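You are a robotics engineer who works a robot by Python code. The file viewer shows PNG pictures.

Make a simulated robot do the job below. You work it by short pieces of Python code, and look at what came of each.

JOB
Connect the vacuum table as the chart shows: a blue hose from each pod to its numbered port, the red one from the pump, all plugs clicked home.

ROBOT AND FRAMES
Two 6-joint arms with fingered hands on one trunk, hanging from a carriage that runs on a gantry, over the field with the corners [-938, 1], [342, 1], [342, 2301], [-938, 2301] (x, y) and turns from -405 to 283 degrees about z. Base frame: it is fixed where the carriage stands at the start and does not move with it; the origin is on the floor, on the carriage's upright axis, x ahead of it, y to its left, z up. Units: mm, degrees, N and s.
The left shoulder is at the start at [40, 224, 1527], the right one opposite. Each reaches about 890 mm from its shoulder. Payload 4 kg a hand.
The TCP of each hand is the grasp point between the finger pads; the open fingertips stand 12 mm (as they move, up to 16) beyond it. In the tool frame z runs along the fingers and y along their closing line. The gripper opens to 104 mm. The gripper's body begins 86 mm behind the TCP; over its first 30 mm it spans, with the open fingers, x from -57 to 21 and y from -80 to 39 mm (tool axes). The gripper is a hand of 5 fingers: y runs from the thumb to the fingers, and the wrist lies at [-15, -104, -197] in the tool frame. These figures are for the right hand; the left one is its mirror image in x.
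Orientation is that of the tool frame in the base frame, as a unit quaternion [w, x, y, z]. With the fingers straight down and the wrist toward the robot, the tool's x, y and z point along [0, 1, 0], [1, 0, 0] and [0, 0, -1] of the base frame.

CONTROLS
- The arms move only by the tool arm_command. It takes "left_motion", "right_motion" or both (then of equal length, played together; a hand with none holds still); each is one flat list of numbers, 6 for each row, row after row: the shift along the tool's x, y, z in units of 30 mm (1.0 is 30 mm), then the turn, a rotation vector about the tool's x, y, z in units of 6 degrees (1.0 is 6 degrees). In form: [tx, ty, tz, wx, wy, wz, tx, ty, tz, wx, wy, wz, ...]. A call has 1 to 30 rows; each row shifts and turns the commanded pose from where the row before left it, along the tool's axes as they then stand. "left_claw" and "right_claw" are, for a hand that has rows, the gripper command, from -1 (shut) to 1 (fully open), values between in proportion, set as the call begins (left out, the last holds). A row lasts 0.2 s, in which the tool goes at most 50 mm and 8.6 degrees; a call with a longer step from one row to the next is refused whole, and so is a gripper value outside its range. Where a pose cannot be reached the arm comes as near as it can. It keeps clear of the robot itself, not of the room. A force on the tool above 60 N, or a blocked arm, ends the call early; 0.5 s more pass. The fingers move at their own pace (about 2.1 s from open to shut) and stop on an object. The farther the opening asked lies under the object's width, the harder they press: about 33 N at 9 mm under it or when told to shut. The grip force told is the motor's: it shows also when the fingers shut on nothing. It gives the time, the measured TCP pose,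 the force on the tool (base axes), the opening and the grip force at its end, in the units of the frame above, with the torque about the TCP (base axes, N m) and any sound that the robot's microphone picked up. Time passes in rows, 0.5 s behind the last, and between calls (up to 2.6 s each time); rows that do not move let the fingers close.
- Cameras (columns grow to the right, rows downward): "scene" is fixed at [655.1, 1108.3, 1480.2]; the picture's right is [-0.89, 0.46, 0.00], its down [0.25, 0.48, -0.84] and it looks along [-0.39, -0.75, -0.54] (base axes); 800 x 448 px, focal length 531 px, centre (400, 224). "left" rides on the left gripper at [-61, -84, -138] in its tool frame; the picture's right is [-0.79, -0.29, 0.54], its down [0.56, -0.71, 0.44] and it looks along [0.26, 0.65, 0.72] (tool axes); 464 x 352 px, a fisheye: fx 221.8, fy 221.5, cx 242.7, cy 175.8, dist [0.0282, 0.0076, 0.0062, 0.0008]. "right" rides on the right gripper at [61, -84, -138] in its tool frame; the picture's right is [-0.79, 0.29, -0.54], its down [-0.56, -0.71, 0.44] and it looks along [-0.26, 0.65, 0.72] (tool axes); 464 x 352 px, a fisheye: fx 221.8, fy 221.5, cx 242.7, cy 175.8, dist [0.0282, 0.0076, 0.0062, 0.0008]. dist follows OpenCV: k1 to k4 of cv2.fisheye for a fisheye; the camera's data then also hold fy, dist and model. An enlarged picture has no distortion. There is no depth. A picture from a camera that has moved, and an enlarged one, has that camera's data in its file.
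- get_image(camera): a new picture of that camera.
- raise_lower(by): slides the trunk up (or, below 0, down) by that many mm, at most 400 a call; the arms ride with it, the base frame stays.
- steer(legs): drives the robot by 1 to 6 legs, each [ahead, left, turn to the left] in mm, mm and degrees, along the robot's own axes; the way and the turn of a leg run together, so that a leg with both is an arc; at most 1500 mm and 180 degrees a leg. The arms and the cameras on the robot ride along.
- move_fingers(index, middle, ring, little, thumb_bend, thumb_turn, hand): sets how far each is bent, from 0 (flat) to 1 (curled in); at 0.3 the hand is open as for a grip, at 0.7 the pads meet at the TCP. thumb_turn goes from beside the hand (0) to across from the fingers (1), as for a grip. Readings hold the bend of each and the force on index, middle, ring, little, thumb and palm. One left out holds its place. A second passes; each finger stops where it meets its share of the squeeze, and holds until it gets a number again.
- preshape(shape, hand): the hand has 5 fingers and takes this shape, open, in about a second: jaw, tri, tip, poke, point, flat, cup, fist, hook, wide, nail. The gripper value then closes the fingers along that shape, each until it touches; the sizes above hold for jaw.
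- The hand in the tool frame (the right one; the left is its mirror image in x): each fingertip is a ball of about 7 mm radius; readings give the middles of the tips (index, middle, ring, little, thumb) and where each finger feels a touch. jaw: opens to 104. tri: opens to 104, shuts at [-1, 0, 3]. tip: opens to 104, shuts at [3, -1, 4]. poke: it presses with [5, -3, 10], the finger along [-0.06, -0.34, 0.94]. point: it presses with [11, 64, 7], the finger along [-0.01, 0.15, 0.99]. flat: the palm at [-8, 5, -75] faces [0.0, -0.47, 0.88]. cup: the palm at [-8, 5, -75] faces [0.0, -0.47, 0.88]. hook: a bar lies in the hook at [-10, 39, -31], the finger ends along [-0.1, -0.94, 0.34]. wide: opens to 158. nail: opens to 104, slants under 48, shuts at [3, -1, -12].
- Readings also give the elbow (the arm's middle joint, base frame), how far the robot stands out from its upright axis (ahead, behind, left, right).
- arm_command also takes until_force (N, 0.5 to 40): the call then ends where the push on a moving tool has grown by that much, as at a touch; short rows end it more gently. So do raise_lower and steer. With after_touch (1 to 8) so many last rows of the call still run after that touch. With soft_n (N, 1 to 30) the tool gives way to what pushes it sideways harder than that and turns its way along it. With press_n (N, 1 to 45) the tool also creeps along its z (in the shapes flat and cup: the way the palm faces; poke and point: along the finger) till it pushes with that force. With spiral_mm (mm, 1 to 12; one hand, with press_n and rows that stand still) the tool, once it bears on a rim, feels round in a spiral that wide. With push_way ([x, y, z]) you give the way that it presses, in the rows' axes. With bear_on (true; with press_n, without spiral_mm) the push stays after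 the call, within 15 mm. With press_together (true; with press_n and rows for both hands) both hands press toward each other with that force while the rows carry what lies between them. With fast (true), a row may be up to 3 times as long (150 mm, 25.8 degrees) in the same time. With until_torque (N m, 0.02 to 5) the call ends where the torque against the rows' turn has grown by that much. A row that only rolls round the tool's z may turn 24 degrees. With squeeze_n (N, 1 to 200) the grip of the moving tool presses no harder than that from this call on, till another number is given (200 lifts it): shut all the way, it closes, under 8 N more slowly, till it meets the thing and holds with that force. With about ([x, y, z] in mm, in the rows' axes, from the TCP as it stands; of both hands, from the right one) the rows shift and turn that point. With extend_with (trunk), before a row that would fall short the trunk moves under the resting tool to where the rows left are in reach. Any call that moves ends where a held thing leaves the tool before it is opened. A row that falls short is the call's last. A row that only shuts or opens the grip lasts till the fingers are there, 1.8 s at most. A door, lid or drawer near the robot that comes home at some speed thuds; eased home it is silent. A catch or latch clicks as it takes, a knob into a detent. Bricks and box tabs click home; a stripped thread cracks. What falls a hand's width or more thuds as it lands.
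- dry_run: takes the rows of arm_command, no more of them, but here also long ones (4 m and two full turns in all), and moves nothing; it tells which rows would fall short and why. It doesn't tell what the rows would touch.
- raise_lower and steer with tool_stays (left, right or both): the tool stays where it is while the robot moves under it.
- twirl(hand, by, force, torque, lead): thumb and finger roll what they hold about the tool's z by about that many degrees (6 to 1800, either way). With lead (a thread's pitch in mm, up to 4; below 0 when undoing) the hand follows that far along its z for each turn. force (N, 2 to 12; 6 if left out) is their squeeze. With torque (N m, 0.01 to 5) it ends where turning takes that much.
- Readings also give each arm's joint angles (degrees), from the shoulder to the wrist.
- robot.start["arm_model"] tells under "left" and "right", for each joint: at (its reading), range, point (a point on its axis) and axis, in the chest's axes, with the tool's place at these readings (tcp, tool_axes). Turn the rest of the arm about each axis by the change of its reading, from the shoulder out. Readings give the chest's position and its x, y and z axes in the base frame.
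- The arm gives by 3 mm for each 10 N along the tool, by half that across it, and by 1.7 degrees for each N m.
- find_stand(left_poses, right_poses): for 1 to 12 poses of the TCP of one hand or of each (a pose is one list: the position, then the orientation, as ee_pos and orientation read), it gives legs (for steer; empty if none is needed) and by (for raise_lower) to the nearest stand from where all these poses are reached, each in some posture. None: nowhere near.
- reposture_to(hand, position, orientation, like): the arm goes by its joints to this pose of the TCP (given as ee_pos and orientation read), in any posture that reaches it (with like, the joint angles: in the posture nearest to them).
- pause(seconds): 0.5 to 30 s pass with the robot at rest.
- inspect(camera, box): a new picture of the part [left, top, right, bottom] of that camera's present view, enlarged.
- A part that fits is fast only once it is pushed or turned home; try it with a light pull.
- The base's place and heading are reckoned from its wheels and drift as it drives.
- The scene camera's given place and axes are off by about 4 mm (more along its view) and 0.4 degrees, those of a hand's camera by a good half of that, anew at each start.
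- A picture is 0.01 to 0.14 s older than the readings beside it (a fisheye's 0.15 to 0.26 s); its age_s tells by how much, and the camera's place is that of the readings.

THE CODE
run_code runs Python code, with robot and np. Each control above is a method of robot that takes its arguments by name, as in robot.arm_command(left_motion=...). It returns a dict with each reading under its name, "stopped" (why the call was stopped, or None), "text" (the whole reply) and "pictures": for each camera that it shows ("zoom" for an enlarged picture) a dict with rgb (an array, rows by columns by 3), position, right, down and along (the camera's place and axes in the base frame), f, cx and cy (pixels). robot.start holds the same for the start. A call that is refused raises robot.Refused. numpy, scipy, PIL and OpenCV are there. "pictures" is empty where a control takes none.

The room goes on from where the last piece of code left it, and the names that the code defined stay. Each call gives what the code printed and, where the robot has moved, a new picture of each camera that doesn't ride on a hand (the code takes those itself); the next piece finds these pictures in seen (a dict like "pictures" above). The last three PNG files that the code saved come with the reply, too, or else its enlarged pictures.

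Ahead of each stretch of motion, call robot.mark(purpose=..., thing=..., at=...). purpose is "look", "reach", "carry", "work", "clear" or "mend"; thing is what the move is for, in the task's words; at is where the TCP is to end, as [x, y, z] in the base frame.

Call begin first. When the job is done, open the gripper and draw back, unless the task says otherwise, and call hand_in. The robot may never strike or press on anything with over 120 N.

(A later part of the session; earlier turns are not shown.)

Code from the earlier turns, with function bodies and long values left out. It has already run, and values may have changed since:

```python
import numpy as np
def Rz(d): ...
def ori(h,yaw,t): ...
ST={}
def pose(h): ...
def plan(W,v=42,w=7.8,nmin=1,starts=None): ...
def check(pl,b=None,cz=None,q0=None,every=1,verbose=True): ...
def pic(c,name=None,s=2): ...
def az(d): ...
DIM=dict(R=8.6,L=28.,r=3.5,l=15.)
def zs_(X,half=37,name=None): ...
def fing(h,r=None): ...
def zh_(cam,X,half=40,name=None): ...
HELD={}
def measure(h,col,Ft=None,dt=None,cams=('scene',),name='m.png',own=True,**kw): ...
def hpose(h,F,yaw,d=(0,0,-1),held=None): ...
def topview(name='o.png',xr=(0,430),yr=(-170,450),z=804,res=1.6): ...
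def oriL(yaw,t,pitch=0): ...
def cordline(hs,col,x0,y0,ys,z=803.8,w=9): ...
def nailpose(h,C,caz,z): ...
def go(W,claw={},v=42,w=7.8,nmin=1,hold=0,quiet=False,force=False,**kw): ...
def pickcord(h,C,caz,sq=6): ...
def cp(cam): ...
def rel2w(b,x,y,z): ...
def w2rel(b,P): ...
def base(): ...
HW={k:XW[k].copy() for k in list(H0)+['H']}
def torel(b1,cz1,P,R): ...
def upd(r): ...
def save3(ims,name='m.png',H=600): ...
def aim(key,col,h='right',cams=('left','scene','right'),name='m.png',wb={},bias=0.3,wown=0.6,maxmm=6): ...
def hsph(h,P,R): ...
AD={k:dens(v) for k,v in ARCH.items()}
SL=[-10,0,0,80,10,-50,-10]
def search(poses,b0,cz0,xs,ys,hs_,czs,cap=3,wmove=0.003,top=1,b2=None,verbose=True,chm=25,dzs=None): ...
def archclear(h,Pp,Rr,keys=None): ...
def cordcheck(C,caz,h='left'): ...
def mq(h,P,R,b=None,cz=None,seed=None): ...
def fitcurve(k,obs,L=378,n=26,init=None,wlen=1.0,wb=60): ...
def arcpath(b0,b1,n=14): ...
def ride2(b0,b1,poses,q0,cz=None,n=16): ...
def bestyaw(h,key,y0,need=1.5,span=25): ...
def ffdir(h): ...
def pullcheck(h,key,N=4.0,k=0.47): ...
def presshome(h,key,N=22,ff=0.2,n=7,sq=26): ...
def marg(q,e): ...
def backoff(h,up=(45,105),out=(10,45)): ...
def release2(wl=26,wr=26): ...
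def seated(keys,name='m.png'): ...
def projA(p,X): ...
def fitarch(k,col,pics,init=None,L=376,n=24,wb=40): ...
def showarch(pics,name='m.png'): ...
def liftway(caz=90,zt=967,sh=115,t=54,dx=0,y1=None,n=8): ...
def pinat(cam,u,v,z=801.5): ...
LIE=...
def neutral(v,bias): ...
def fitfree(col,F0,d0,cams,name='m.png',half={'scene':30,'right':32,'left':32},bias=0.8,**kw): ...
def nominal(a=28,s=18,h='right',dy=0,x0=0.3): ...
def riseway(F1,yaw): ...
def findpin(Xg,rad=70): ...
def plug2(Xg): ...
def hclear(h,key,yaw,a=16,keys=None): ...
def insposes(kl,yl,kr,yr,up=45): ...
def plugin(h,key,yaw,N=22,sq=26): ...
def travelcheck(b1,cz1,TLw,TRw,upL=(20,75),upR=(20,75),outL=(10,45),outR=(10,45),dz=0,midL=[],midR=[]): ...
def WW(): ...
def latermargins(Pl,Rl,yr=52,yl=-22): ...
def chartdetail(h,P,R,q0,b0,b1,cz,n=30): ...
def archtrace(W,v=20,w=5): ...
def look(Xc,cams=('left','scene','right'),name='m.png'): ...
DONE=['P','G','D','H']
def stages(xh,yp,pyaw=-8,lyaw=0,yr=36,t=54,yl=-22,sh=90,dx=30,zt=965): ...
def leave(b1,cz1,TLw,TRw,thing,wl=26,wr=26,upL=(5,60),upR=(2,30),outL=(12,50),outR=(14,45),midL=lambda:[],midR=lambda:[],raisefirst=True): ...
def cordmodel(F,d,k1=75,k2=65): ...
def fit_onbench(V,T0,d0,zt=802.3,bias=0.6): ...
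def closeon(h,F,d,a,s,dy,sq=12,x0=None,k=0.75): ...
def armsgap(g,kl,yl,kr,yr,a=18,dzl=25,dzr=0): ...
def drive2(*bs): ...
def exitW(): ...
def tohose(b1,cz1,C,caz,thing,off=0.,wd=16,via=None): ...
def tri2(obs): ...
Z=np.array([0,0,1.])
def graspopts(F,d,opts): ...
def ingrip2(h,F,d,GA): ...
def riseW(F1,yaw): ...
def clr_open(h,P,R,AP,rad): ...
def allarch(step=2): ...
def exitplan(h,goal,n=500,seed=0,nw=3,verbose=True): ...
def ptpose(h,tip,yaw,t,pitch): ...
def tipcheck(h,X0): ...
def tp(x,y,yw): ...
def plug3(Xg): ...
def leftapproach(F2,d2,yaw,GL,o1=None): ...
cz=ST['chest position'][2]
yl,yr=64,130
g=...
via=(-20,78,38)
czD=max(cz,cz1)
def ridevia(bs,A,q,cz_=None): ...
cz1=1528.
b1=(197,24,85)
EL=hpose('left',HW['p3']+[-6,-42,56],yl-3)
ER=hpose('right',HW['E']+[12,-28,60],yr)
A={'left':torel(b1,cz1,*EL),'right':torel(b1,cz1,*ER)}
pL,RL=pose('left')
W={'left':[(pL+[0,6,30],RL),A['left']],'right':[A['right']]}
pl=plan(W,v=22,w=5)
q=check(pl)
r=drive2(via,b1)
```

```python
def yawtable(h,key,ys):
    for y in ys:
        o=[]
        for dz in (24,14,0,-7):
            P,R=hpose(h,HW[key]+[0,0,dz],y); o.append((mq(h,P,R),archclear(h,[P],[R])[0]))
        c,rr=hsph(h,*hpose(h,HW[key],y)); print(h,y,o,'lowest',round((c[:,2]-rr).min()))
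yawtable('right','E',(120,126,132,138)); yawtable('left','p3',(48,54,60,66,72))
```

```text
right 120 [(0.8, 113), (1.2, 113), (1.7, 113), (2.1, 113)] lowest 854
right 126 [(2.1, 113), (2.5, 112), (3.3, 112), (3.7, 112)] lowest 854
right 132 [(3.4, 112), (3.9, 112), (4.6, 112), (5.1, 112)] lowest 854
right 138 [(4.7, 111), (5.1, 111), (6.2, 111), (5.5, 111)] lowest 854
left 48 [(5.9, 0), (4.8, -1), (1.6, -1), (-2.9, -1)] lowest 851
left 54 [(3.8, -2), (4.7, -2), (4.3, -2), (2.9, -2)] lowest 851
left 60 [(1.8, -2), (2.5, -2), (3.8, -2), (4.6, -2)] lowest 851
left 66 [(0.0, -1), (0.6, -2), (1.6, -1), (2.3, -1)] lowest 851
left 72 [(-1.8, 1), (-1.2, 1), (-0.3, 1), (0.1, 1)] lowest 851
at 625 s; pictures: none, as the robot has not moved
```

```python
yr,yl=131.,58.
W={'right':[hpose('right',HW['E']+[-1,-7,DIM['l']+20],yr),hpose('right',HW['E']+[0,0,DIM['l']+7],yr)],'left':[hpose('left',HW['p3']+[-6,-20,DIM['l']+24],yl),hpose('left',HW['p3']+[0,-4,DIM['l']+12],yl)]}
q=archtrace(W,v=16,w=4)
robot.mark(purpose='carry',thing='blue hose for pod E and port 3',at=[float(x) for x in W['right'][-1][0]])
r=go(W,v=16,w=4); fing('right',r); fing('left',r)
F,d=aim('E','blue','right')
```

```text
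right ikerr 0.0 chart (295, 'index', 5) qend [ 15.  -8.   0.  61.  39. -57. -57.] maxdq 5.0 j2min -9.0 j6 -69.0 -57.0
left ikerr 0.0 chart (123, 'wrist', 0) qend [ 19. -10.   0.  55.  32. -44. -40.] maxdq 6.0 j2min -10.0 j6 -55.0 -44.0
arms (61, 'index', 'index', 3)
right [(133, 'C'), (131, 'C'), (126, 'C'), (120, 'C'), (114, 'C'), (112, 'C')]
left [(43, 'C'), (40, 'C'), (32, 'C'), (21, 'C'), (8, 'C'), (2, 'C')]
5 rows, t 626.6
right pos [285.0, 503.6, 886.9] F [0.2, -0.6, -0.4] M [0.02, 0.03, -0.01] w 7.2 g 12.1
left pos [176.9, 562.5, 890.8] F [0.3, 0.7, 0.2] M [0.02, -0.02, 0.0] w 6.2 g 11.8
right bend [0.67, 0.7, 1.0, 1.0, 0.67, 1.0] ff [5.7, 4.8, 0.1, 0.0, 9.7, 0.0] tips [7.0, 11.6, 3.7] [1.3, -11.8, 3.1] touch [[5.9, 7.8, 2.8], [-6.6, 3.0, 5.9], None, None, [1.9, -7.0, 4.1]]
left bend [0.68, 0.69, 1.0, 1.0, 0.66, 1.0] ff [5.5, 7.0, 0.0, 0.0, 12.2, 0.0] tips [-6.3, 9.9, 4.2] [0.3, -12.7, 2.9] touch [[-5.5, 6.1, 3.3], [6.8, 4.9, 6.1], None, None, [0.5, -7.7, 4.0]]
  left hole shift -0.1 1.9 q 0.97
  scene hole shift 0.0 0.2 q 0.94
  right hole shift -0.8 1.3 q 0.52 unused
tip-hole [1.3 2.1 7.5] d [   1.    1. -100.] | tool F [-3.7 -0.9 24.4] a=15.7 dy -7 score 765
at 627 s; pictures: scene, m.png
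```

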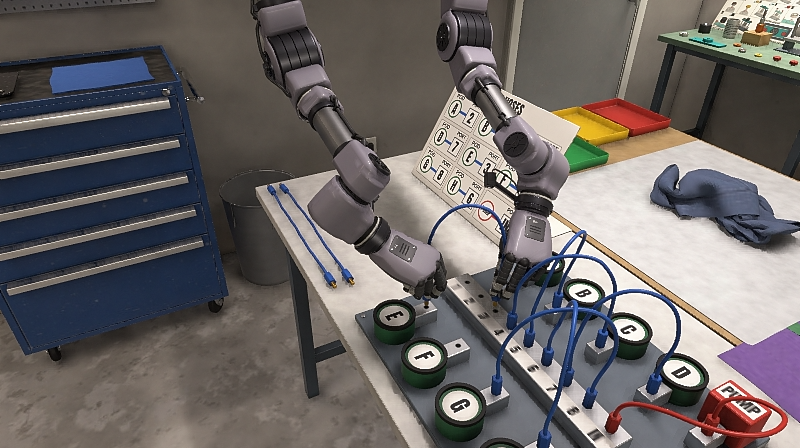

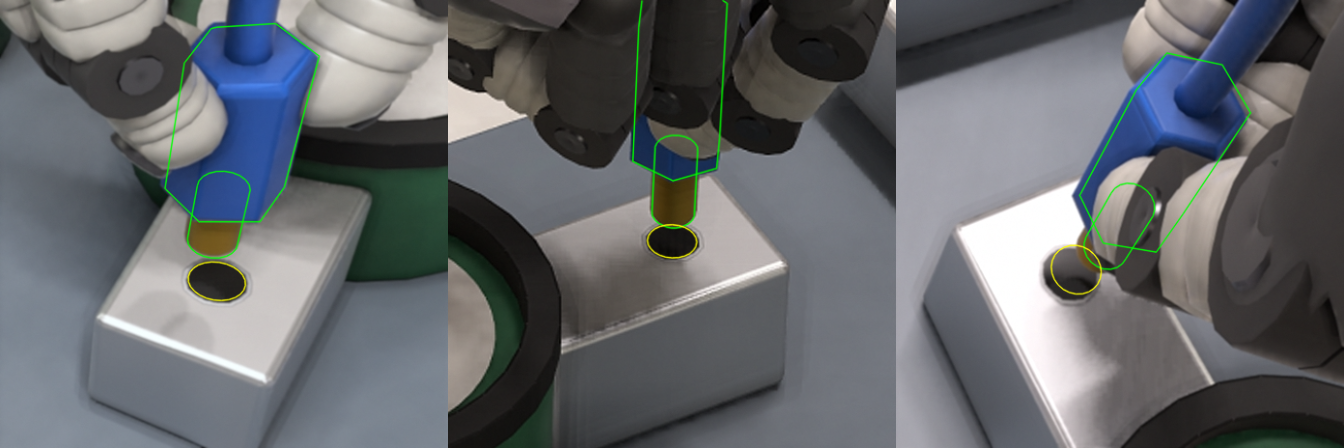

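```python
pullcheck.__defaults__=(4.0,0.43)
ok=plugin('right','E',131.); print(ok)
```

```text
7 rows, t 628.6
STOPPED: stopped in row 7 (right hand): the force on the tool changed by as much as was asked; the commanded pose now lies on the row's line, as far along as the tool got
right pos [283.4, 502.7, 874.0] F [0.3, -0.5, 0.1] M [-0.02, 0.0, 0.03] w 7.1 g 11.6
t 628.6 {'ee_pos': [283.4, 502.7, 874.0], 'contact_force': [0.3, -0.5, 0.1], 'moment': [-0.02, 0.0, 0.03], 'gripper_width': 7.1, 'grasp_force': 11.6, 'finger forces': [5.9, 5.4, 0.1, 0.0, 10.8, 0.0]} | heard: None
  rigid model: gap 9.8 axis at hole [-0.8  0.9] d [  -0.    0. -100.] moment at hole [-0.  1.  3.] Ncm
** heard snap at 630.2
t 630.2 {'ee_pos': [285.6, 502.2, 862.2], 'contact_force': [2.2, -2.5, 21.2], 'mean force': [1.1, 0.26, 15.09], 'moment': [0.06, 0.07, 0.04], 'gripper_width': 5.2, 'grasp_force': 25.9, 'finger forces': [15.6, 14.8, 0.0, 0.0, 28.3, 0.0]} | heard: snap
  rigid model: gap -2.0 axis at hole [1.4 0.7] d [  -1.    1. -100.] moment at hole [14.  2.  3.] Ncm
right bend [0.65, 0.7, 1.0, 1.0, 0.67, 1.0] ff [15.6, 14.8, 0.0, 0.0, 28.3, 0.0] tips [5.9, 12.9, 4.6] [0.7, -9.6, 2.2] touch [[5.8, 10.1, 3.3], [-5.7, 4.4, 10.9], None, None, [1.7, -5.0, 2.9]]
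t 631.5 {'ee_pos': [285.8, 501.8, 862.0], 'contact_force': [1.4, 2.4, -3.8], 'mean force': [2.02, 2.82, -4.91], 'moment': [0.14, -0.04, 0.01], 'gripper_width': 4.8, 'grasp_force': 25.6, 'finger forces': [14.8, 17.2, 0.0, 0.1, 22.4, 0.0]} | heard: None
  rose -0.2
True
at 632 s; pictures: scene, a.png
```

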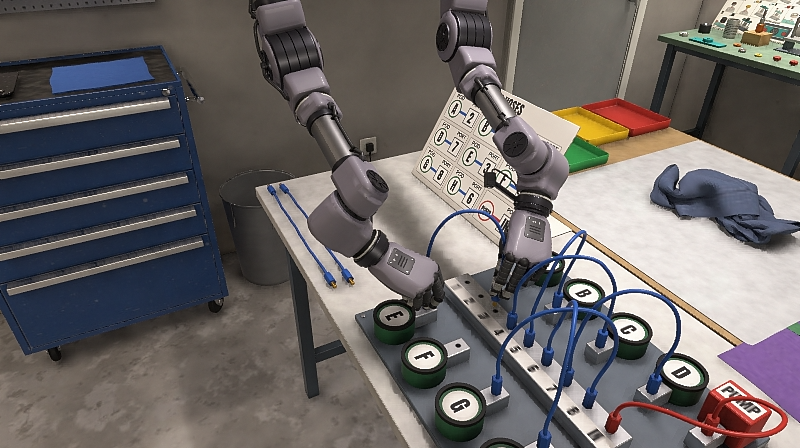

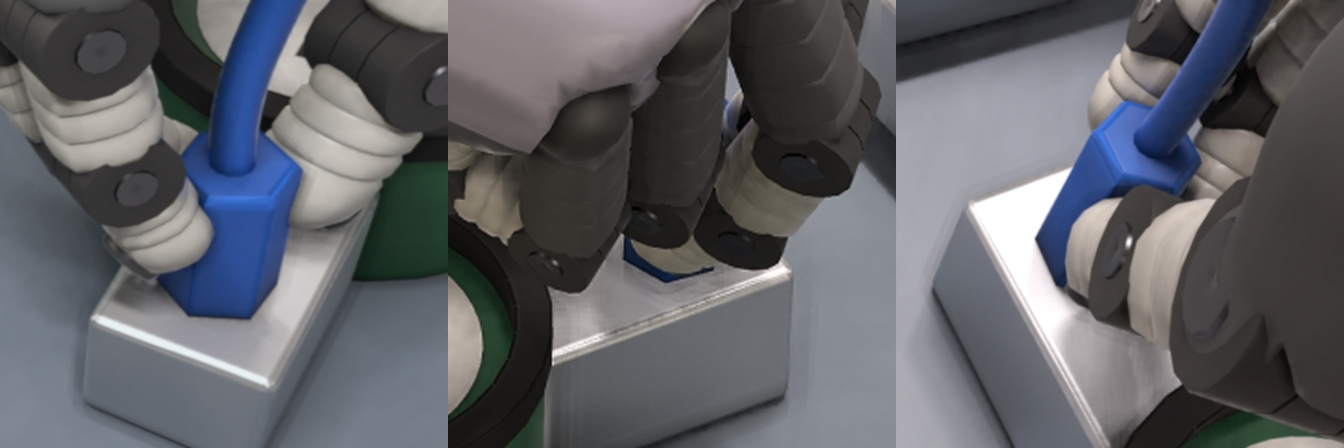

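```python
F,d=measure('left','blue',cams=('right','scene'),bias=0.3,wp=4,name='a.png')
yawtable('left','p3',(52,58))
pR,RR=pose('right'); f=np.array(ST['right_contact_force'])
W={'left':[hpose('left',HW['p3']+[0,0,DIM['l']+5.5],yl)],'right':[(pR+f*[0.15,0.15,0.3],RR)]}
r=go(W,v=8,w=3)
F,d=aim('p3','blue','left',cams=('right','scene','left'))
```

```text
left F [177.2 563.  865.6] d [   2.   -1. -100.] tip [177.5 562.9 850.4] | tool F [ 6.  -2.5 24.6] d [ 26. -10.  96.] a=15.1 roll 55 score 966
left 52 [(3.6, -2), (4.4, -2), (4.7, -2), (3.4, -2)] lowest 853
left 58 [(1.7, -3), (2.3, -3), (3.5, -3), (4.3, -3)] lowest 853
1 rows, t 632.0
left pos [176.5, 565.8, 887.4] F [-0.9, -0.4, 0.4] M [0.04, -0.03, -0.03] w 6.0 g 12.1
right pos [285.7, 501.9, 861.9] F [1.6, 2.0, -1.7] M [0.13, -0.05, 0.0] w 4.9 g 25.6
  right hole shift -1.8 0.6 q 0.98
  scene hole shift 0.0 0.0 q 0.92
  left hole shift 0.3 0.2 q 0.53 unused
tip-hole [0.2 1.3 6.8] d [  -1.    2. -100.] | tool F [ 7.2 -1.2 24.5] a=16.0 dy -5 score 904
at 632 s; pictures: scene, a.png, m.png
```

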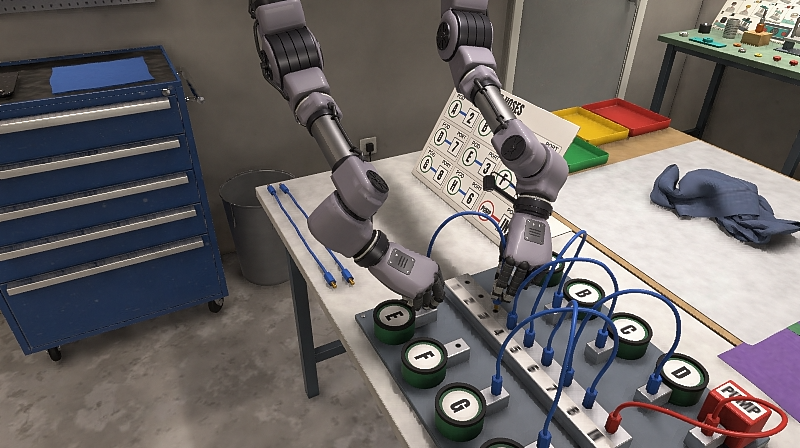

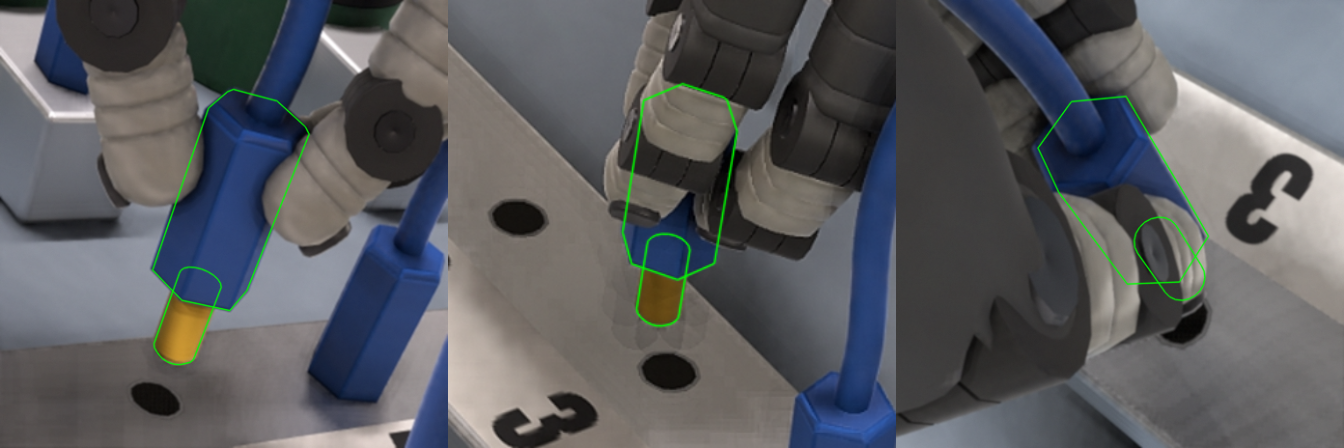

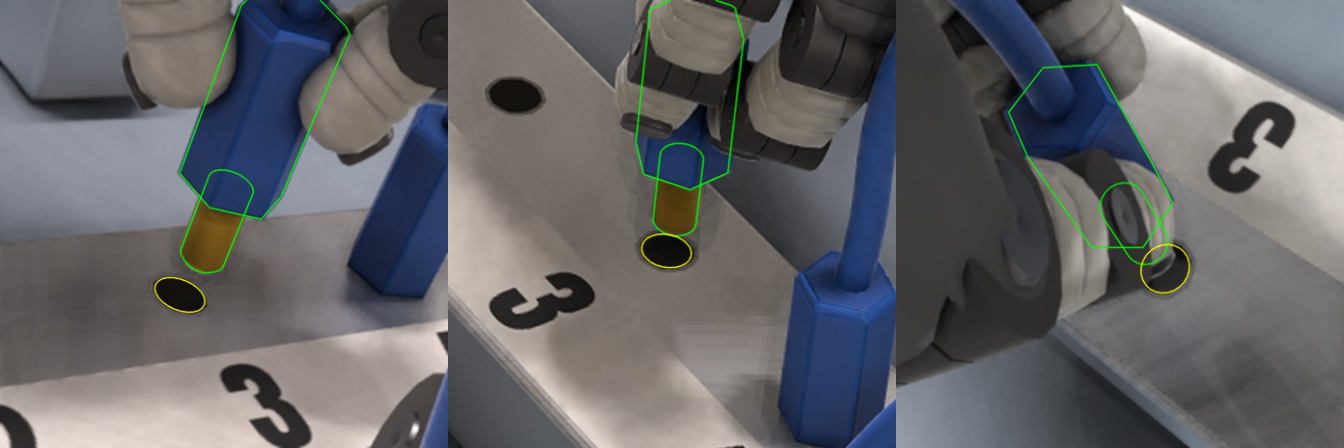

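```python
ok=plugin('left','p3',58.); print(ok)
```

```text
7 rows, t 634.1
STOPPED: stopped in row 7 (left hand): the force on the tool changed by as much as was asked; the commanded pose now lies on the row's line, as far along as the tool got
left pos [175.6, 566.0, 873.9] F [0.2, 0.2, 0.0] M [0.07, 0.0, 0.01] w 5.5 g 11.9
t 634.1 {'ee_pos': [175.6, 566.0, 873.9], 'contact_force': [0.2, 0.2, 0.0], 'moment': [0.07, 0.0, 0.01], 'gripper_width': 5.5, 'grasp_force': 11.9, 'finger forces': [5.8, 7.8, 0.0, 0.1, 12.0, 0.0]} | heard: None
  rigid model: gap 8.5 axis at hole [-0.2  0.9] d [  -0.    0. -100.] moment at hole [6. 1. 1.] Ncm
** heard snap at 635.7
t 635.7 {'ee_pos': [175.6, 566.0, 862.9], 'contact_force': [-1.5, -4.5, 23.0], 'mean force': [-0.35, -1.22, 16.38], 'moment': [0.13, 0.0, -0.05], 'gripper_width': 3.9, 'grasp_force': 26.1, 'finger forces': [14.2, 15.7, 0.0, 0.1, 31.1, 0.0]} | heard: snap
  rigid model: gap -2.5 axis at hole [0.  1.1] d [   0.    1. -100.] moment at hole [25. -3. -5.] Ncm
left bend [0.67, 0.68, 1.0, 1.0, 0.67, 1.0] ff [14.2, 15.7, 0.0, 0.1, 31.1, 0.0] tips [-5.8, 10.7, 3.8] [-0.2, -12.1, 3.3] touch [[-5.8, 7.1, 3.0], [6.7, 6.3, 7.9], None, None, [0.5, -6.6, 2.9]]
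t 637.2 {'ee_pos': [174.2, 563.6, 864.4], 'contact_force': [-1.1, 4.4, -6.5], 'mean force': [-1.02, 3.45, -5.97], 'moment': [0.11, 0.03, -0.01], 'gripper_width': 3.1, 'grasp_force': 26.0, 'finger forces': [13.4, 18.8, 0.0, 0.0, 22.8, 0.0]} | heard: None
  rose 1.5
True
at 637 s; pictures: scene, a.png
```

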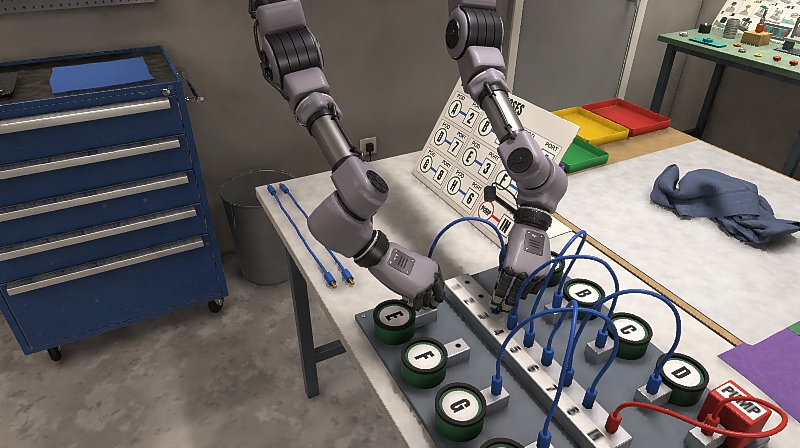

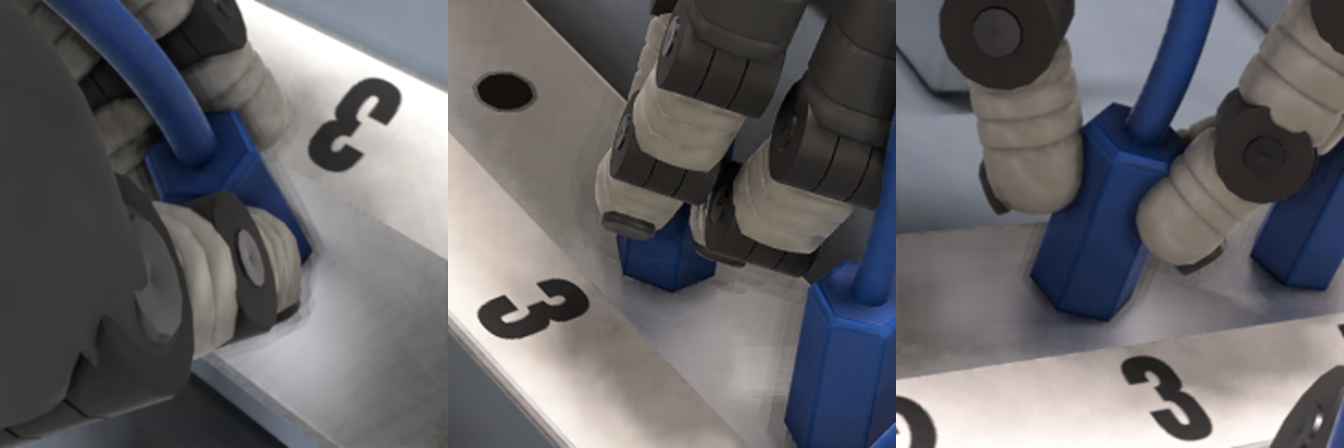

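```python
pics=[cp(c) for c in('scene','left','right')]; fitarch('E','blue',pics); DONE.append('E') if 'E' not in DONE else None; showarch(pics)
def stages2(xh,yp,pyaw,xf,yf,ly=2):
    T={}; T['hov']=('left',*nailpose('left',[xh,yp,0],90+pyaw,826)); T['pick']=('left',*nailpose('left',[xh,yp,0],90+pyaw,795)); Cc=np.array([xf,yf,0.])
    T['lift']=('left',Cc+Z*967,oriL(ly,58)); u=az(ly+58); Ff=Cc-u*160; Fn=Cc+u*80
    T['rg']=('right',*hpose('right',Ff+Z*815,ly+41,-u*0.42-Z,held=nominal(27,19,'right',-6)))
    T['rh']=('right',*hpose('right',Fn-az(ly+62)*215+Z*1014,ly+39,-Z,held=nominal(22,20,'right',-5)))
    T['lg']=('left',*hpose('left',Fn+Z*815,ly-32,u*0.42-Z,held=nominal(27,20,'left',-4)))
    return T
for pyaw,xf,yf in ((0,280,45),(0,270,35),(-6,280,45),(0,290,50),(6,280,40)):
    print(pyaw,xf,yf,end=' '); g=search(list(stages2(359,151,pyaw,xf,yf).values()),base(),1529,np.arange(-260,-60,10),np.arange(5,120,10),np.arange(-20,6,2.5),[1485,1500,1515,1530],chm=25,verbose=False,wmove=0.0005)
```

```text
E cost 41 top [ 221.  528. 1025.] mid [ 221.  528. 1025.]
0 280 45 stand [-200.   115.   -17.5 1500. ] margins [2.6 2.1 1.9 3.1 2.  2. ] chart 44 arch 285
0 270 35 stand [-210.   105.   -17.5 1500. ] margins [4.  2.2 1.9 3.1 2.  2. ] chart 43 arch 297
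-6 280 45 stand [-200.   115.   -17.5 1500. ] margins [3.1 2.  1.9 3.1 2.  2. ] chart 44 arch 285
0 290 50 stand [-200.  105.  -15. 1500.] margins [2.  1.7 2.8 3.2 2.3 2.3] chart 44 arch 278
6 280 40 stand [-190.   95.  -15. 1500.] margins [1.4 1.3 1.7 1.5 2.1 1.3] chart 44 arch 289
at 637 s; pictures: m.png
```

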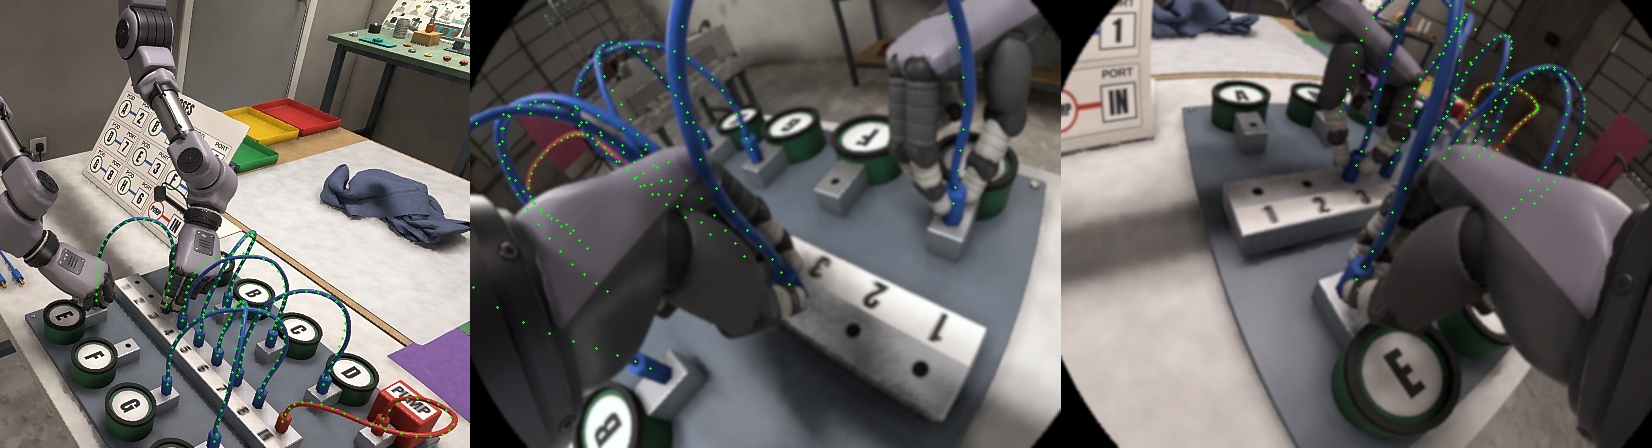

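```python
b1=(-200,108,-16.5); cz1=1500.; via=(0,95,36); czN=ST['chest position'][2]
TLw=(np.array([290,200,1075.]),ori('left',-22,12)); TRw=(np.array([290,-150,985.]),ori('right',14,18))
TL=torel(b1,czN,*TLw); TR=torel(b1,czN,*TRw); print(TL[0],TR[0])
WL=exitplan('left',TL); WR=exitplan('right',TR)
pl=plan({'left':WL,'right':WR},v=26,w=6); q=check(pl); ridevia([via,b1],{'left':TL,'right':TR},q)
```

```text
[  -1.   486.2 1075. ] [340.8 561.5 985. ]
left start -3 [[-33.0, 1.0, 15.0], [-41.0, -6.0, 32.0], [-54.0, -20.0, 56.0]] 
  clear [-3, -1, 5, 13, 16, 23, 33, 45, 50, 58, 71, 84, 100, 116, 130, 136] 
  margins 1.0
right start 2 [[6.0, 7.0, 15.0], [23.0, 24.0, 50.0], [45.0, 48.0, 100.0]] 
  clear [2, 4, 11, 21, 33, 44, 55, 66, 72, 74] 
  margins 4.7
left ikerr 0.0 chart (106, 'elbow', 14) qend [ -5.   2.   0. 118.  15. -76.   1.] maxdq 11.0 j2min -10.0 j6 -76.0 -39.0
right ikerr 0.0 chart (288, 'index', 0) qend [ 19.  -6.   0.  75.  27. -69. -28.] maxdq 4.0 j2min -7.0 j6 -69.0 -53.0
arms (66, 'index', 'index', 0)
left chart 73 arches (39, 'E', 'hand') path [[-1, 486], [50, 518], [106, 538], [166, 545], [225, 540]]
right chart 271 arches (73, 'E', 'hand') path [[341, 562], [400, 518], [448, 462], [483, 397], [503, 327]]
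base min y 26 max x 194
left chart 74 arches (39, 'E', 'hand') path [[225, 540], [271, 463], [297, 377], [304, 288], [290, 200]]
right chart 111 arches (267, 'E', 'hand') path [[503, 327], [493, 192], [452, 64], [383, -53], [290, -150]]
base min y 78 max x 0
at 637 s; pictures: none, as the robot has not moved
```

```python
pL,RL=pose('left'); WL=[(pL+[-17,2,17],RL),(pL+[-44,-4,34],WL[1][1])]+WL[2:]
AP,rad=allarch(); APE=AD['E']; radE=np.where(APE[:,2]<866,7.,3.3); pl=plan({'left':WL},v=12,w=6)['left']
print([(round(clr_open('left',P,R_,AP,rad)),round(clr_open('left',P,R_,APE,radE))) for P,R_ in list(zip(*pl))[:12]])
robot.mark(purpose='clear',thing='blue hose for pod E and port 3',at=[float(x) for x in TL[0]])
r=release2(24,26); assert r['left_gripper_width']>16 and r['right_gripper_width']>16
r=go({'left':WL,'right':WR},v=24,w=6)
pics=[cp(c) for c in('scene','left','right')]
for k in 'ECB': fitarch(k,'blue',pics)
showarch(pics); seated(['E','p3','p4','p5'],'a.png')
```

```text
[(-3, 2), (-4, 2), (-1, 2), (2, 2), (7, 7), (13, 14), (10, 18), (17, 19), (23, 22), (27, 27), (33, 33), (41, 41)]
left pos [174.9, 562.2, 863.9] F [-0.4, -1.4, -0.3] M [0.03, -0.01, -0.01] w 24.5 g 0.0
right pos [283.9, 503.0, 861.9] F [0.4, -0.9, 0.7] M [0.0, 0.03, 0.02] w 27.0 g 0.1
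15 rows, t 643.4
left pos [1.8, 488.7, 1075.1] F [-0.1, 0.5, -0.1] M [0.0, 0.01, 0.01] w 25.3 g 0.1
right pos [342.6, 560.7, 985.2] F [-0.4, 0.4, -0.1] M [0.04, 0.0, -0.01] w 27.0 g 0.2
E cost 43 top [ 217.  530. 1025.] mid [ 217.  530. 1025.]
C cost 20 top [ 128.  675. 1020.] mid [ 128.  675. 1020.]
B cost 37 top [ 104.  641. 1025.] mid [ 104.  641. 1025.]
at 643 s; pictures: scene, m.png, a.png
```

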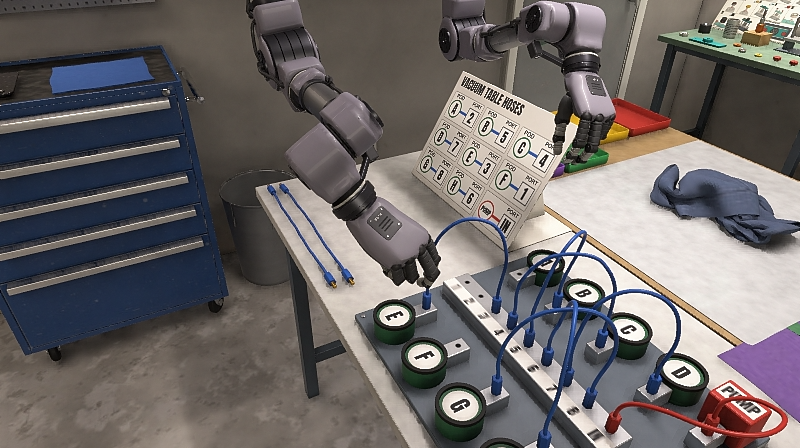

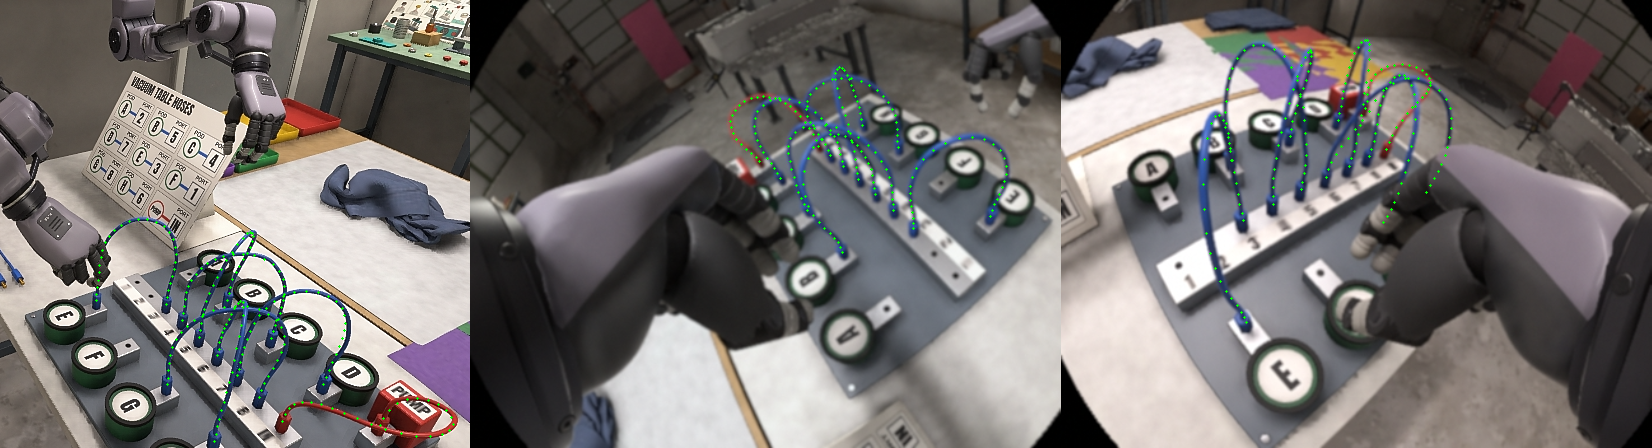

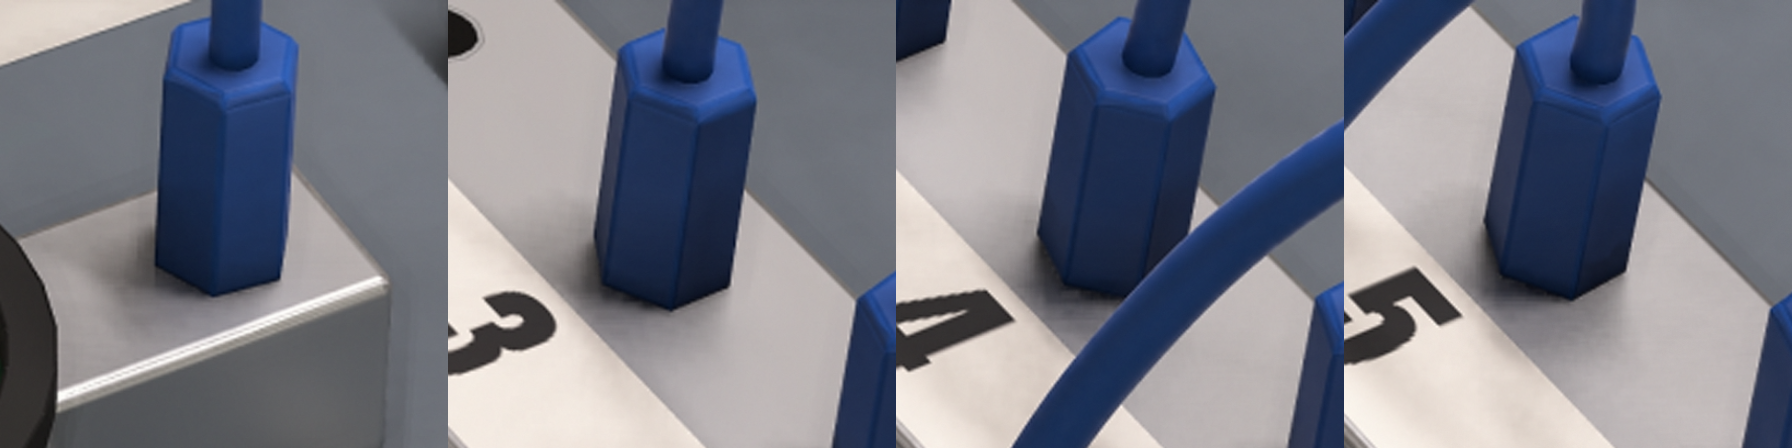

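```python
for a in (20,10):
    print('a',a)
    print(' R at p2',[(y,hclear('right','p2',y,a)) for y in range(-30,150,15)])
    print(' L at p2',[(y,hclear('left','p2',y,a)) for y in range(-120,150,15)])
    print(' L at A',[(y,hclear('left','A',y,a)[0]) for y in range(-30,120,15)])
    print(' R at p1',[(y,hclear('right','p1',y,a)[0]) for y in range(-45,120,15)])
    print(' L at F',[(y,hclear('left','F',y,a)) for y in range(-120,30,15)])
hs=topview('o.png'); print(cordline(hs,'blue',358,200,np.arange(200,100,-10),w=8).round(1)[:,0],cordline(hs,'blue',394,200,np.arange(200,100,-10),w=8).round(1)[:,0])
```

```text
a 20
 R at p2 [(-30, (23, 'E')), (-15, (25, 'E')), (0, (22, 'E')), (15, (19, 'E')), (30, (16, 'E')), (45, (12, 'E')), (60, (8, 'E')), (75, (6, 'E')), (90, (1, 'E')), (105, (-10, 'E')), (120, (-27, 'E')), (135, (-25, 'E'))]
 L at p2 [(-120, (-1, 'E')), (-105, (5, 'E')), (-90, (-2, 'E')), (-75, (-12, 'E')), (-60, (-17, 'C')), (-45, (-35, 'C')), (-30, (-44, 'B')), (-15, (-42, 'B')), (0, (-18, 'B')), (15, (-8, 'E')), (30, (-15, 'E')), (45, (-4, 'E')), (60, (-3, 'E')), (75, (-1, 'E')), (90, (3, 'E')), (105, (3, 'E')), (120, (7, 'E')), (135, (11, 'E'))]
 L at A [(-30, -11), (-15, 15), (0, 21), (15, 23), (30, 30), (45, 43), (60, 56), (75, 58), (90, 62), (105, 63)]
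 R at p1 [(-45, 37), (-30, 58), (-15, 61), (0, 58), (15, 58), (30, 55), (45, 51), (60, 36), (75, 22), (90, 13), (105, 10)]
 L at F [(-120, (42, 'G')), (-105, (21, 'G')), (-90, (6, 'G')), (-75, (10, 'G')), (-60, (-10, 'G')), (-45, (-29, 'G')), (-30, (-33, 'H')), (-15, (-16, 'H')), (0, (-19, 'C')), (15, (-35, 'C'))]
a 10
 R at p2 [(-30, (15, 'B')), (-15, (25, 'B')), (0, (22, 'E')), (15, (19, 'E')), (30, (13, 'E')), (45, (9, 'E')), (60, (6, 'E')), (75, (2, 'E')), (90, (2, 'E')), (105, (2, 'E')), (120, (-11, 'E')), (135, (-29, 'E'))]
 L at p2 [(-120, (0, 'E')), (-105, (-7, 'C')), (-90, (-9, 'E')), (-75, (-17, 'E')), (-60, (-20, 'C')), (-45, (-32, 'B')), (-30, (-30, 'B')), (-15, (-24, 'E')), (0, (-14, 'E')), (15, (-12, 'E')), (30, (-10, 'E')), (45, (-6, 'E')), (60, (1, 'E')), (75, (0, 'E')), (90, (3, 'E')), (105, (2, 'E')), (120, (2, 'E')), (135, (4, 'E'))]
 L at A [(-30, 15), (-15, 31), (0, 37), (15, 36), (30, 40), (45, 48), (60, 59), (75, 59), (90, 62), (105, 62)]
 R at p1 [(-45, 19), (-30, 40), (-15, 58), (0, 57), (15, 58), (30, 56), (45, 52), (60, 39), (75, 29), (90, 23), (105, 22)]
 L at F [(-120, (18, 'G')), (-105, (-1, 'G')), (-90, (4, 'G')), (-75, (1, 'G')), (-60, (-13, 'G')), (-45, (-19, 'G')), (-30, (-7, 'H')), (-15, (-4, 'C')), (0, (-19, 'C')), (15, (-12, 'C'))]
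[358.6 358.6 358.4 358.1 357.7 357.7 357.8 357.5 356.8 356.1] [394.8 395.4 395.4 395.4 395.2 395.  395.3 395.4 395.2 394.6]
at 643 s; pictures: o.png
```

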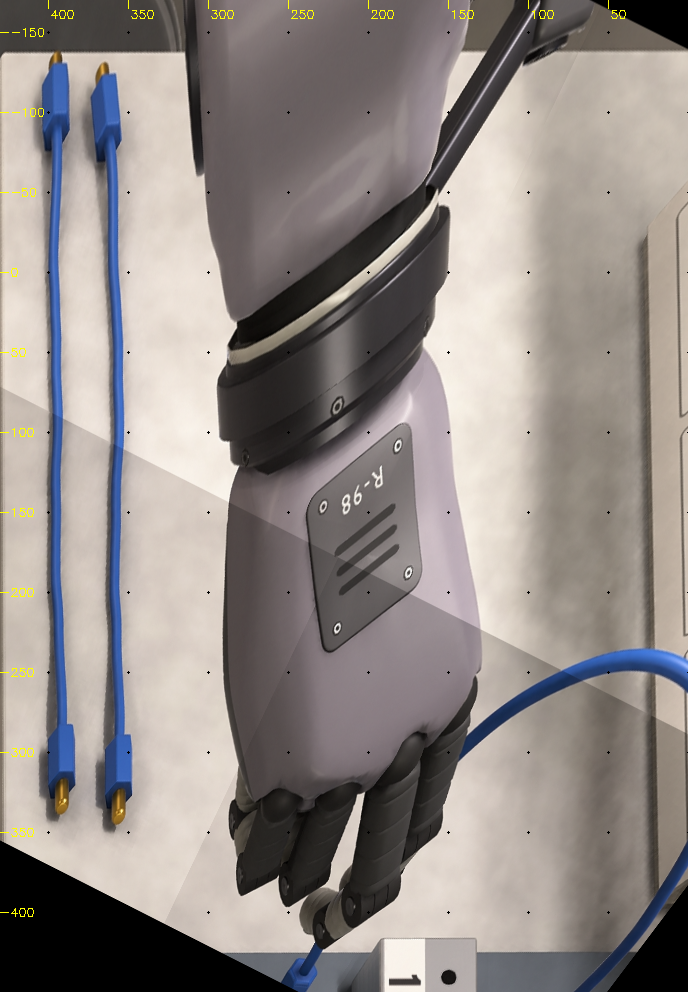

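```python
q0={h:ST[h+'_joint angles'] for h in('left','right')}; ridevia([via,b1],{h:pose(h) for h in('left','right')},q0)
C=np.array([357.8,149,803.3]); caz=90
tohose(b1,cz1,C,caz,'blue hose for pod A and port 2',off=-2,wd=14,via=via)
cordcheck(C,90)
```

```text
left chart 74 arches (39, 'E', 'hand') path [[2, 489], [53, 520], [110, 539], [170, 546], [230, 540]]
right chart 273 arches (85, 'E', 'hand') path [[343, 561], [402, 517], [450, 461], [485, 396], [505, 325]]
base min y 25 max x 194
left chart 75 arches (39, 'E', 'hand') path [[230, 540], [276, 461], [302, 375], [308, 285], [293, 196]]
right chart 113 arches (272, 'E', 'hand') path [[505, 325], [494, 190], [453, 61], [384, -55], [290, -152]]
base min y 78 max x 0
left pos [291.1, 202.5, 1075.1] F [-0.3, -0.4, 0.3] M [-0.02, -0.02, 0.0] w 25.3 g 0.1
right pos [293.7, -147.2, 985.6] F [0.4, 0.5, 0.3] M [-0.01, 0.02, -0.04] w 27.0 g 0.1
t 648.4 base [-203.1, 102.5, -15.4] [-200.8, 102.2, 1529.3]
variant 0 margin 0.4
left ikerr 0.0 chart (52, 'elbow', 0) qend [ 14.  -9.   0.  46. -40. -28.  45.] maxdq 8.0 j2min -11.0 j6 -76.0 -28.0
14 rows, t 653.3
left pos [357.0, 153.3, 827.8] F [-0.2, 0.3, -1.0] M [0.0, 0.02, 0.02] w 12.8 g 0.1
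left bend [0.73, 0.93, 0.95, 0.96, 0.5, 1.0] ff [0.1, 0.1, 0.1, 0.0, 0.0, 0.1] tips [-7.1, 12.9, -12.2] [-1.4, -14.4, -12.9] touch None
cord by hand camera [354.1 354.  353.8 353.7 353.4] width [6.1 6.1 6.5 6.3 6.4] at pinch x 354.3 az 88 | tips middle [356.2 149.1 840.4]
at 653 s; pictures: scene, m.png
```

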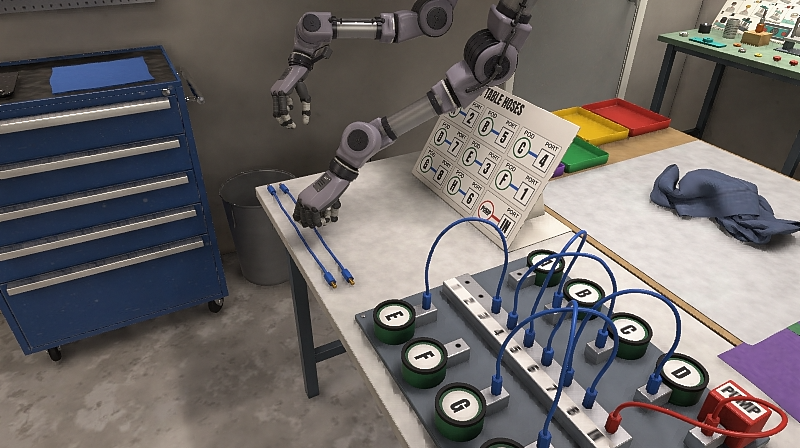

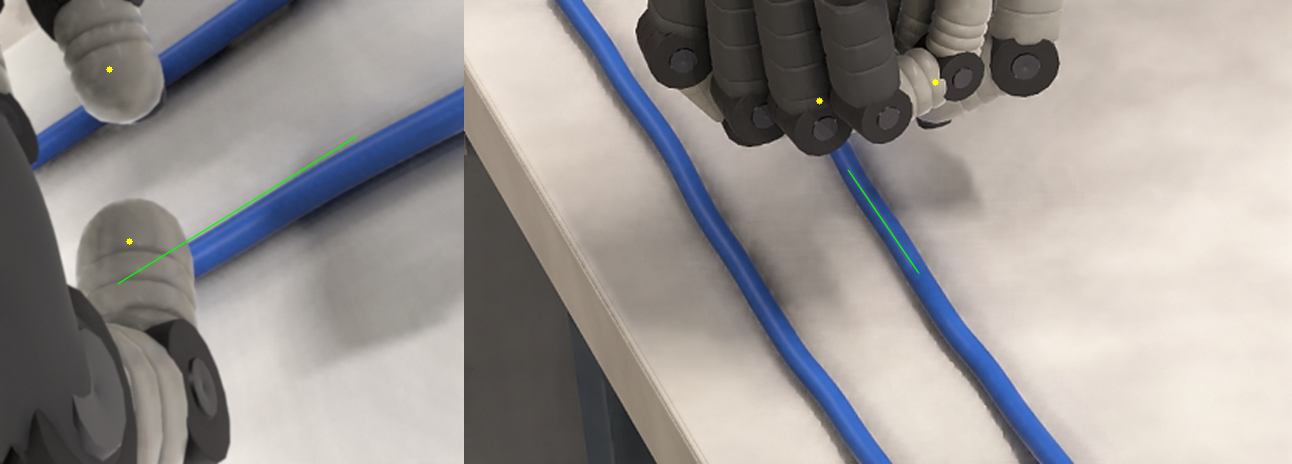

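```python
C=np.array([353.8,149.5,803.3]); P,R=nailpose('left',C,caz,793); print(mq('left',P,R)); check(plan({'left':[(P,R)]}))
pickcord('left',C,caz); del LIE[2]
p,R=pose('left'); WL=liftway(90,zt=1004,sh=p[1]-52,dx=280-p[0],t=58,y1=2); pl=plan({'left':WL},v=16,w=5); check(pl); print([mq('left',P,R_,seed=SL) for P,R_ in zip(*pl['left'])])
zl=zh_('left',C,44); zs=zs_(C+[0,0,10],60); save3([zl['rgb'],zs['rgb']],'m.png',464)
```

```text
1.6
left ikerr 0.0 chart (118, 'elbow', 0) qend [ 18.  -7.   0.  29. -57. -19.  66.] maxdq 23.0 j2min -9.0 j6 -29.0 -19.0
4 rows, t 655.6
STOPPED: stopped in row 4 (left hand): the force on the tool changed by as much as was asked; the commanded pose now lies on the row's line, as far along as the tool got
left pos [354.9, 154.6, 795.1] F [0.4, 0.5, 1.0] M [0.04, 0.01, 0.0] w 13.3 g 0.0
left pos [354.1, 154.4, 794.8] F [-0.4, -0.1, 1.8] M [-0.01, 0.01, 0.0] w 0.4 g 6.0
left bend [0.75, 0.95, 0.98, 0.99, 0.53, 1.0] ff [1.0, 0.0, 0.1, 0.1, 0.6, 0.0] tips [-5.7, 5.2, -12.2] [-2.3, -9.2, -13.2] touch [[-5.9, 4.8, -4.8], None, None, None, [-4.6, -4.8, -4.1]]
left ikerr 0.0 chart (43, 'elbow', 14) qend [ -9.  -9.   0. 101.  38. -42.  15.] maxdq 8.0 j2min -9.0 j6 -43.0 -20.0
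[2.2, 3.0, 3.0, 1.9, 1.6, 1.6, 1.9, 2.3, 2.8, 3.2, 3.6, 3.9, 4.0, 3.9, 3.7, 3.2, 2.6, 2.1, 1.8]
at 657 s; pictures: scene, m.png
```

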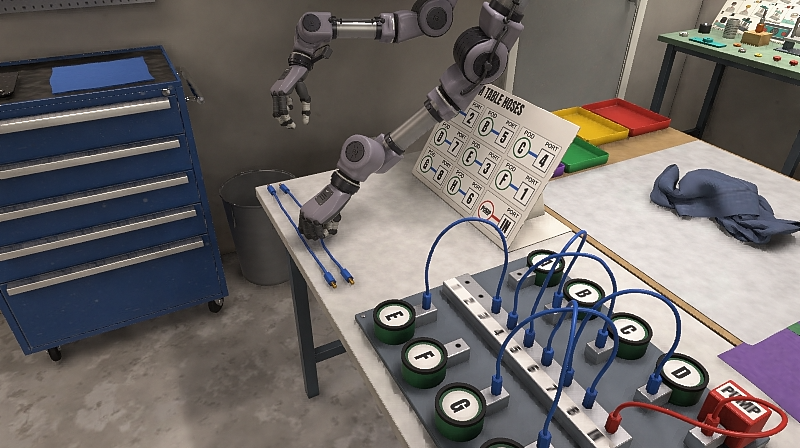

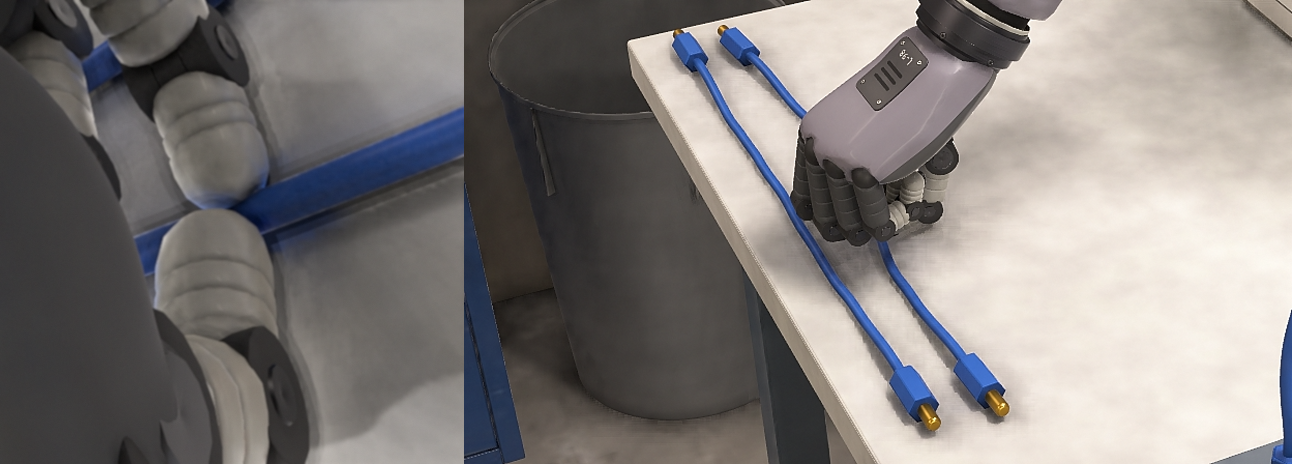

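```python
robot.mark(purpose='carry',thing='blue hose for pod A and port 2',at=[float(WL[-1][0][0]),float(WL[-1][0][1]),967.])
r=go({'left':WL},v=16,w=5); fing('left',r)
```

```text
18 rows, t 661.1
left pos [280.6, 51.5, 1004.2] F [1.2, -0.7, -1.0] M [0.0, -0.03, 0.0] w 0.0 g 6.5
left bend [0.76, 1.0, 1.0, 1.0, 0.53, 1.0] ff [0.0, 0.1, 0.1, 0.0, 0.0, 0.0] tips [-5.7, 5.2, -12.2] [0.3, -10.1, -13.4] touch None
at 661 s; pictures: scene
```

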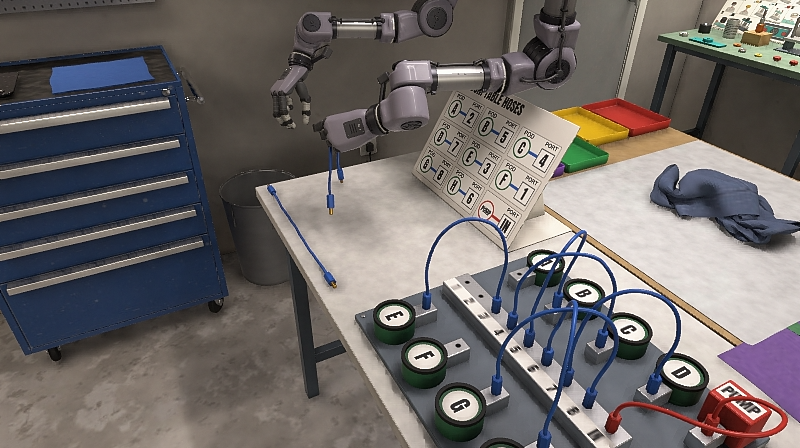

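```python
pic('right','r.png',2); pic('left','l.png',2); z=zs_(np.array([270,20,880.]),110); save3([z['rgb']],'m.png',600)
```

```text
at 664 s; pictures: r.png, l.png, m.png
```

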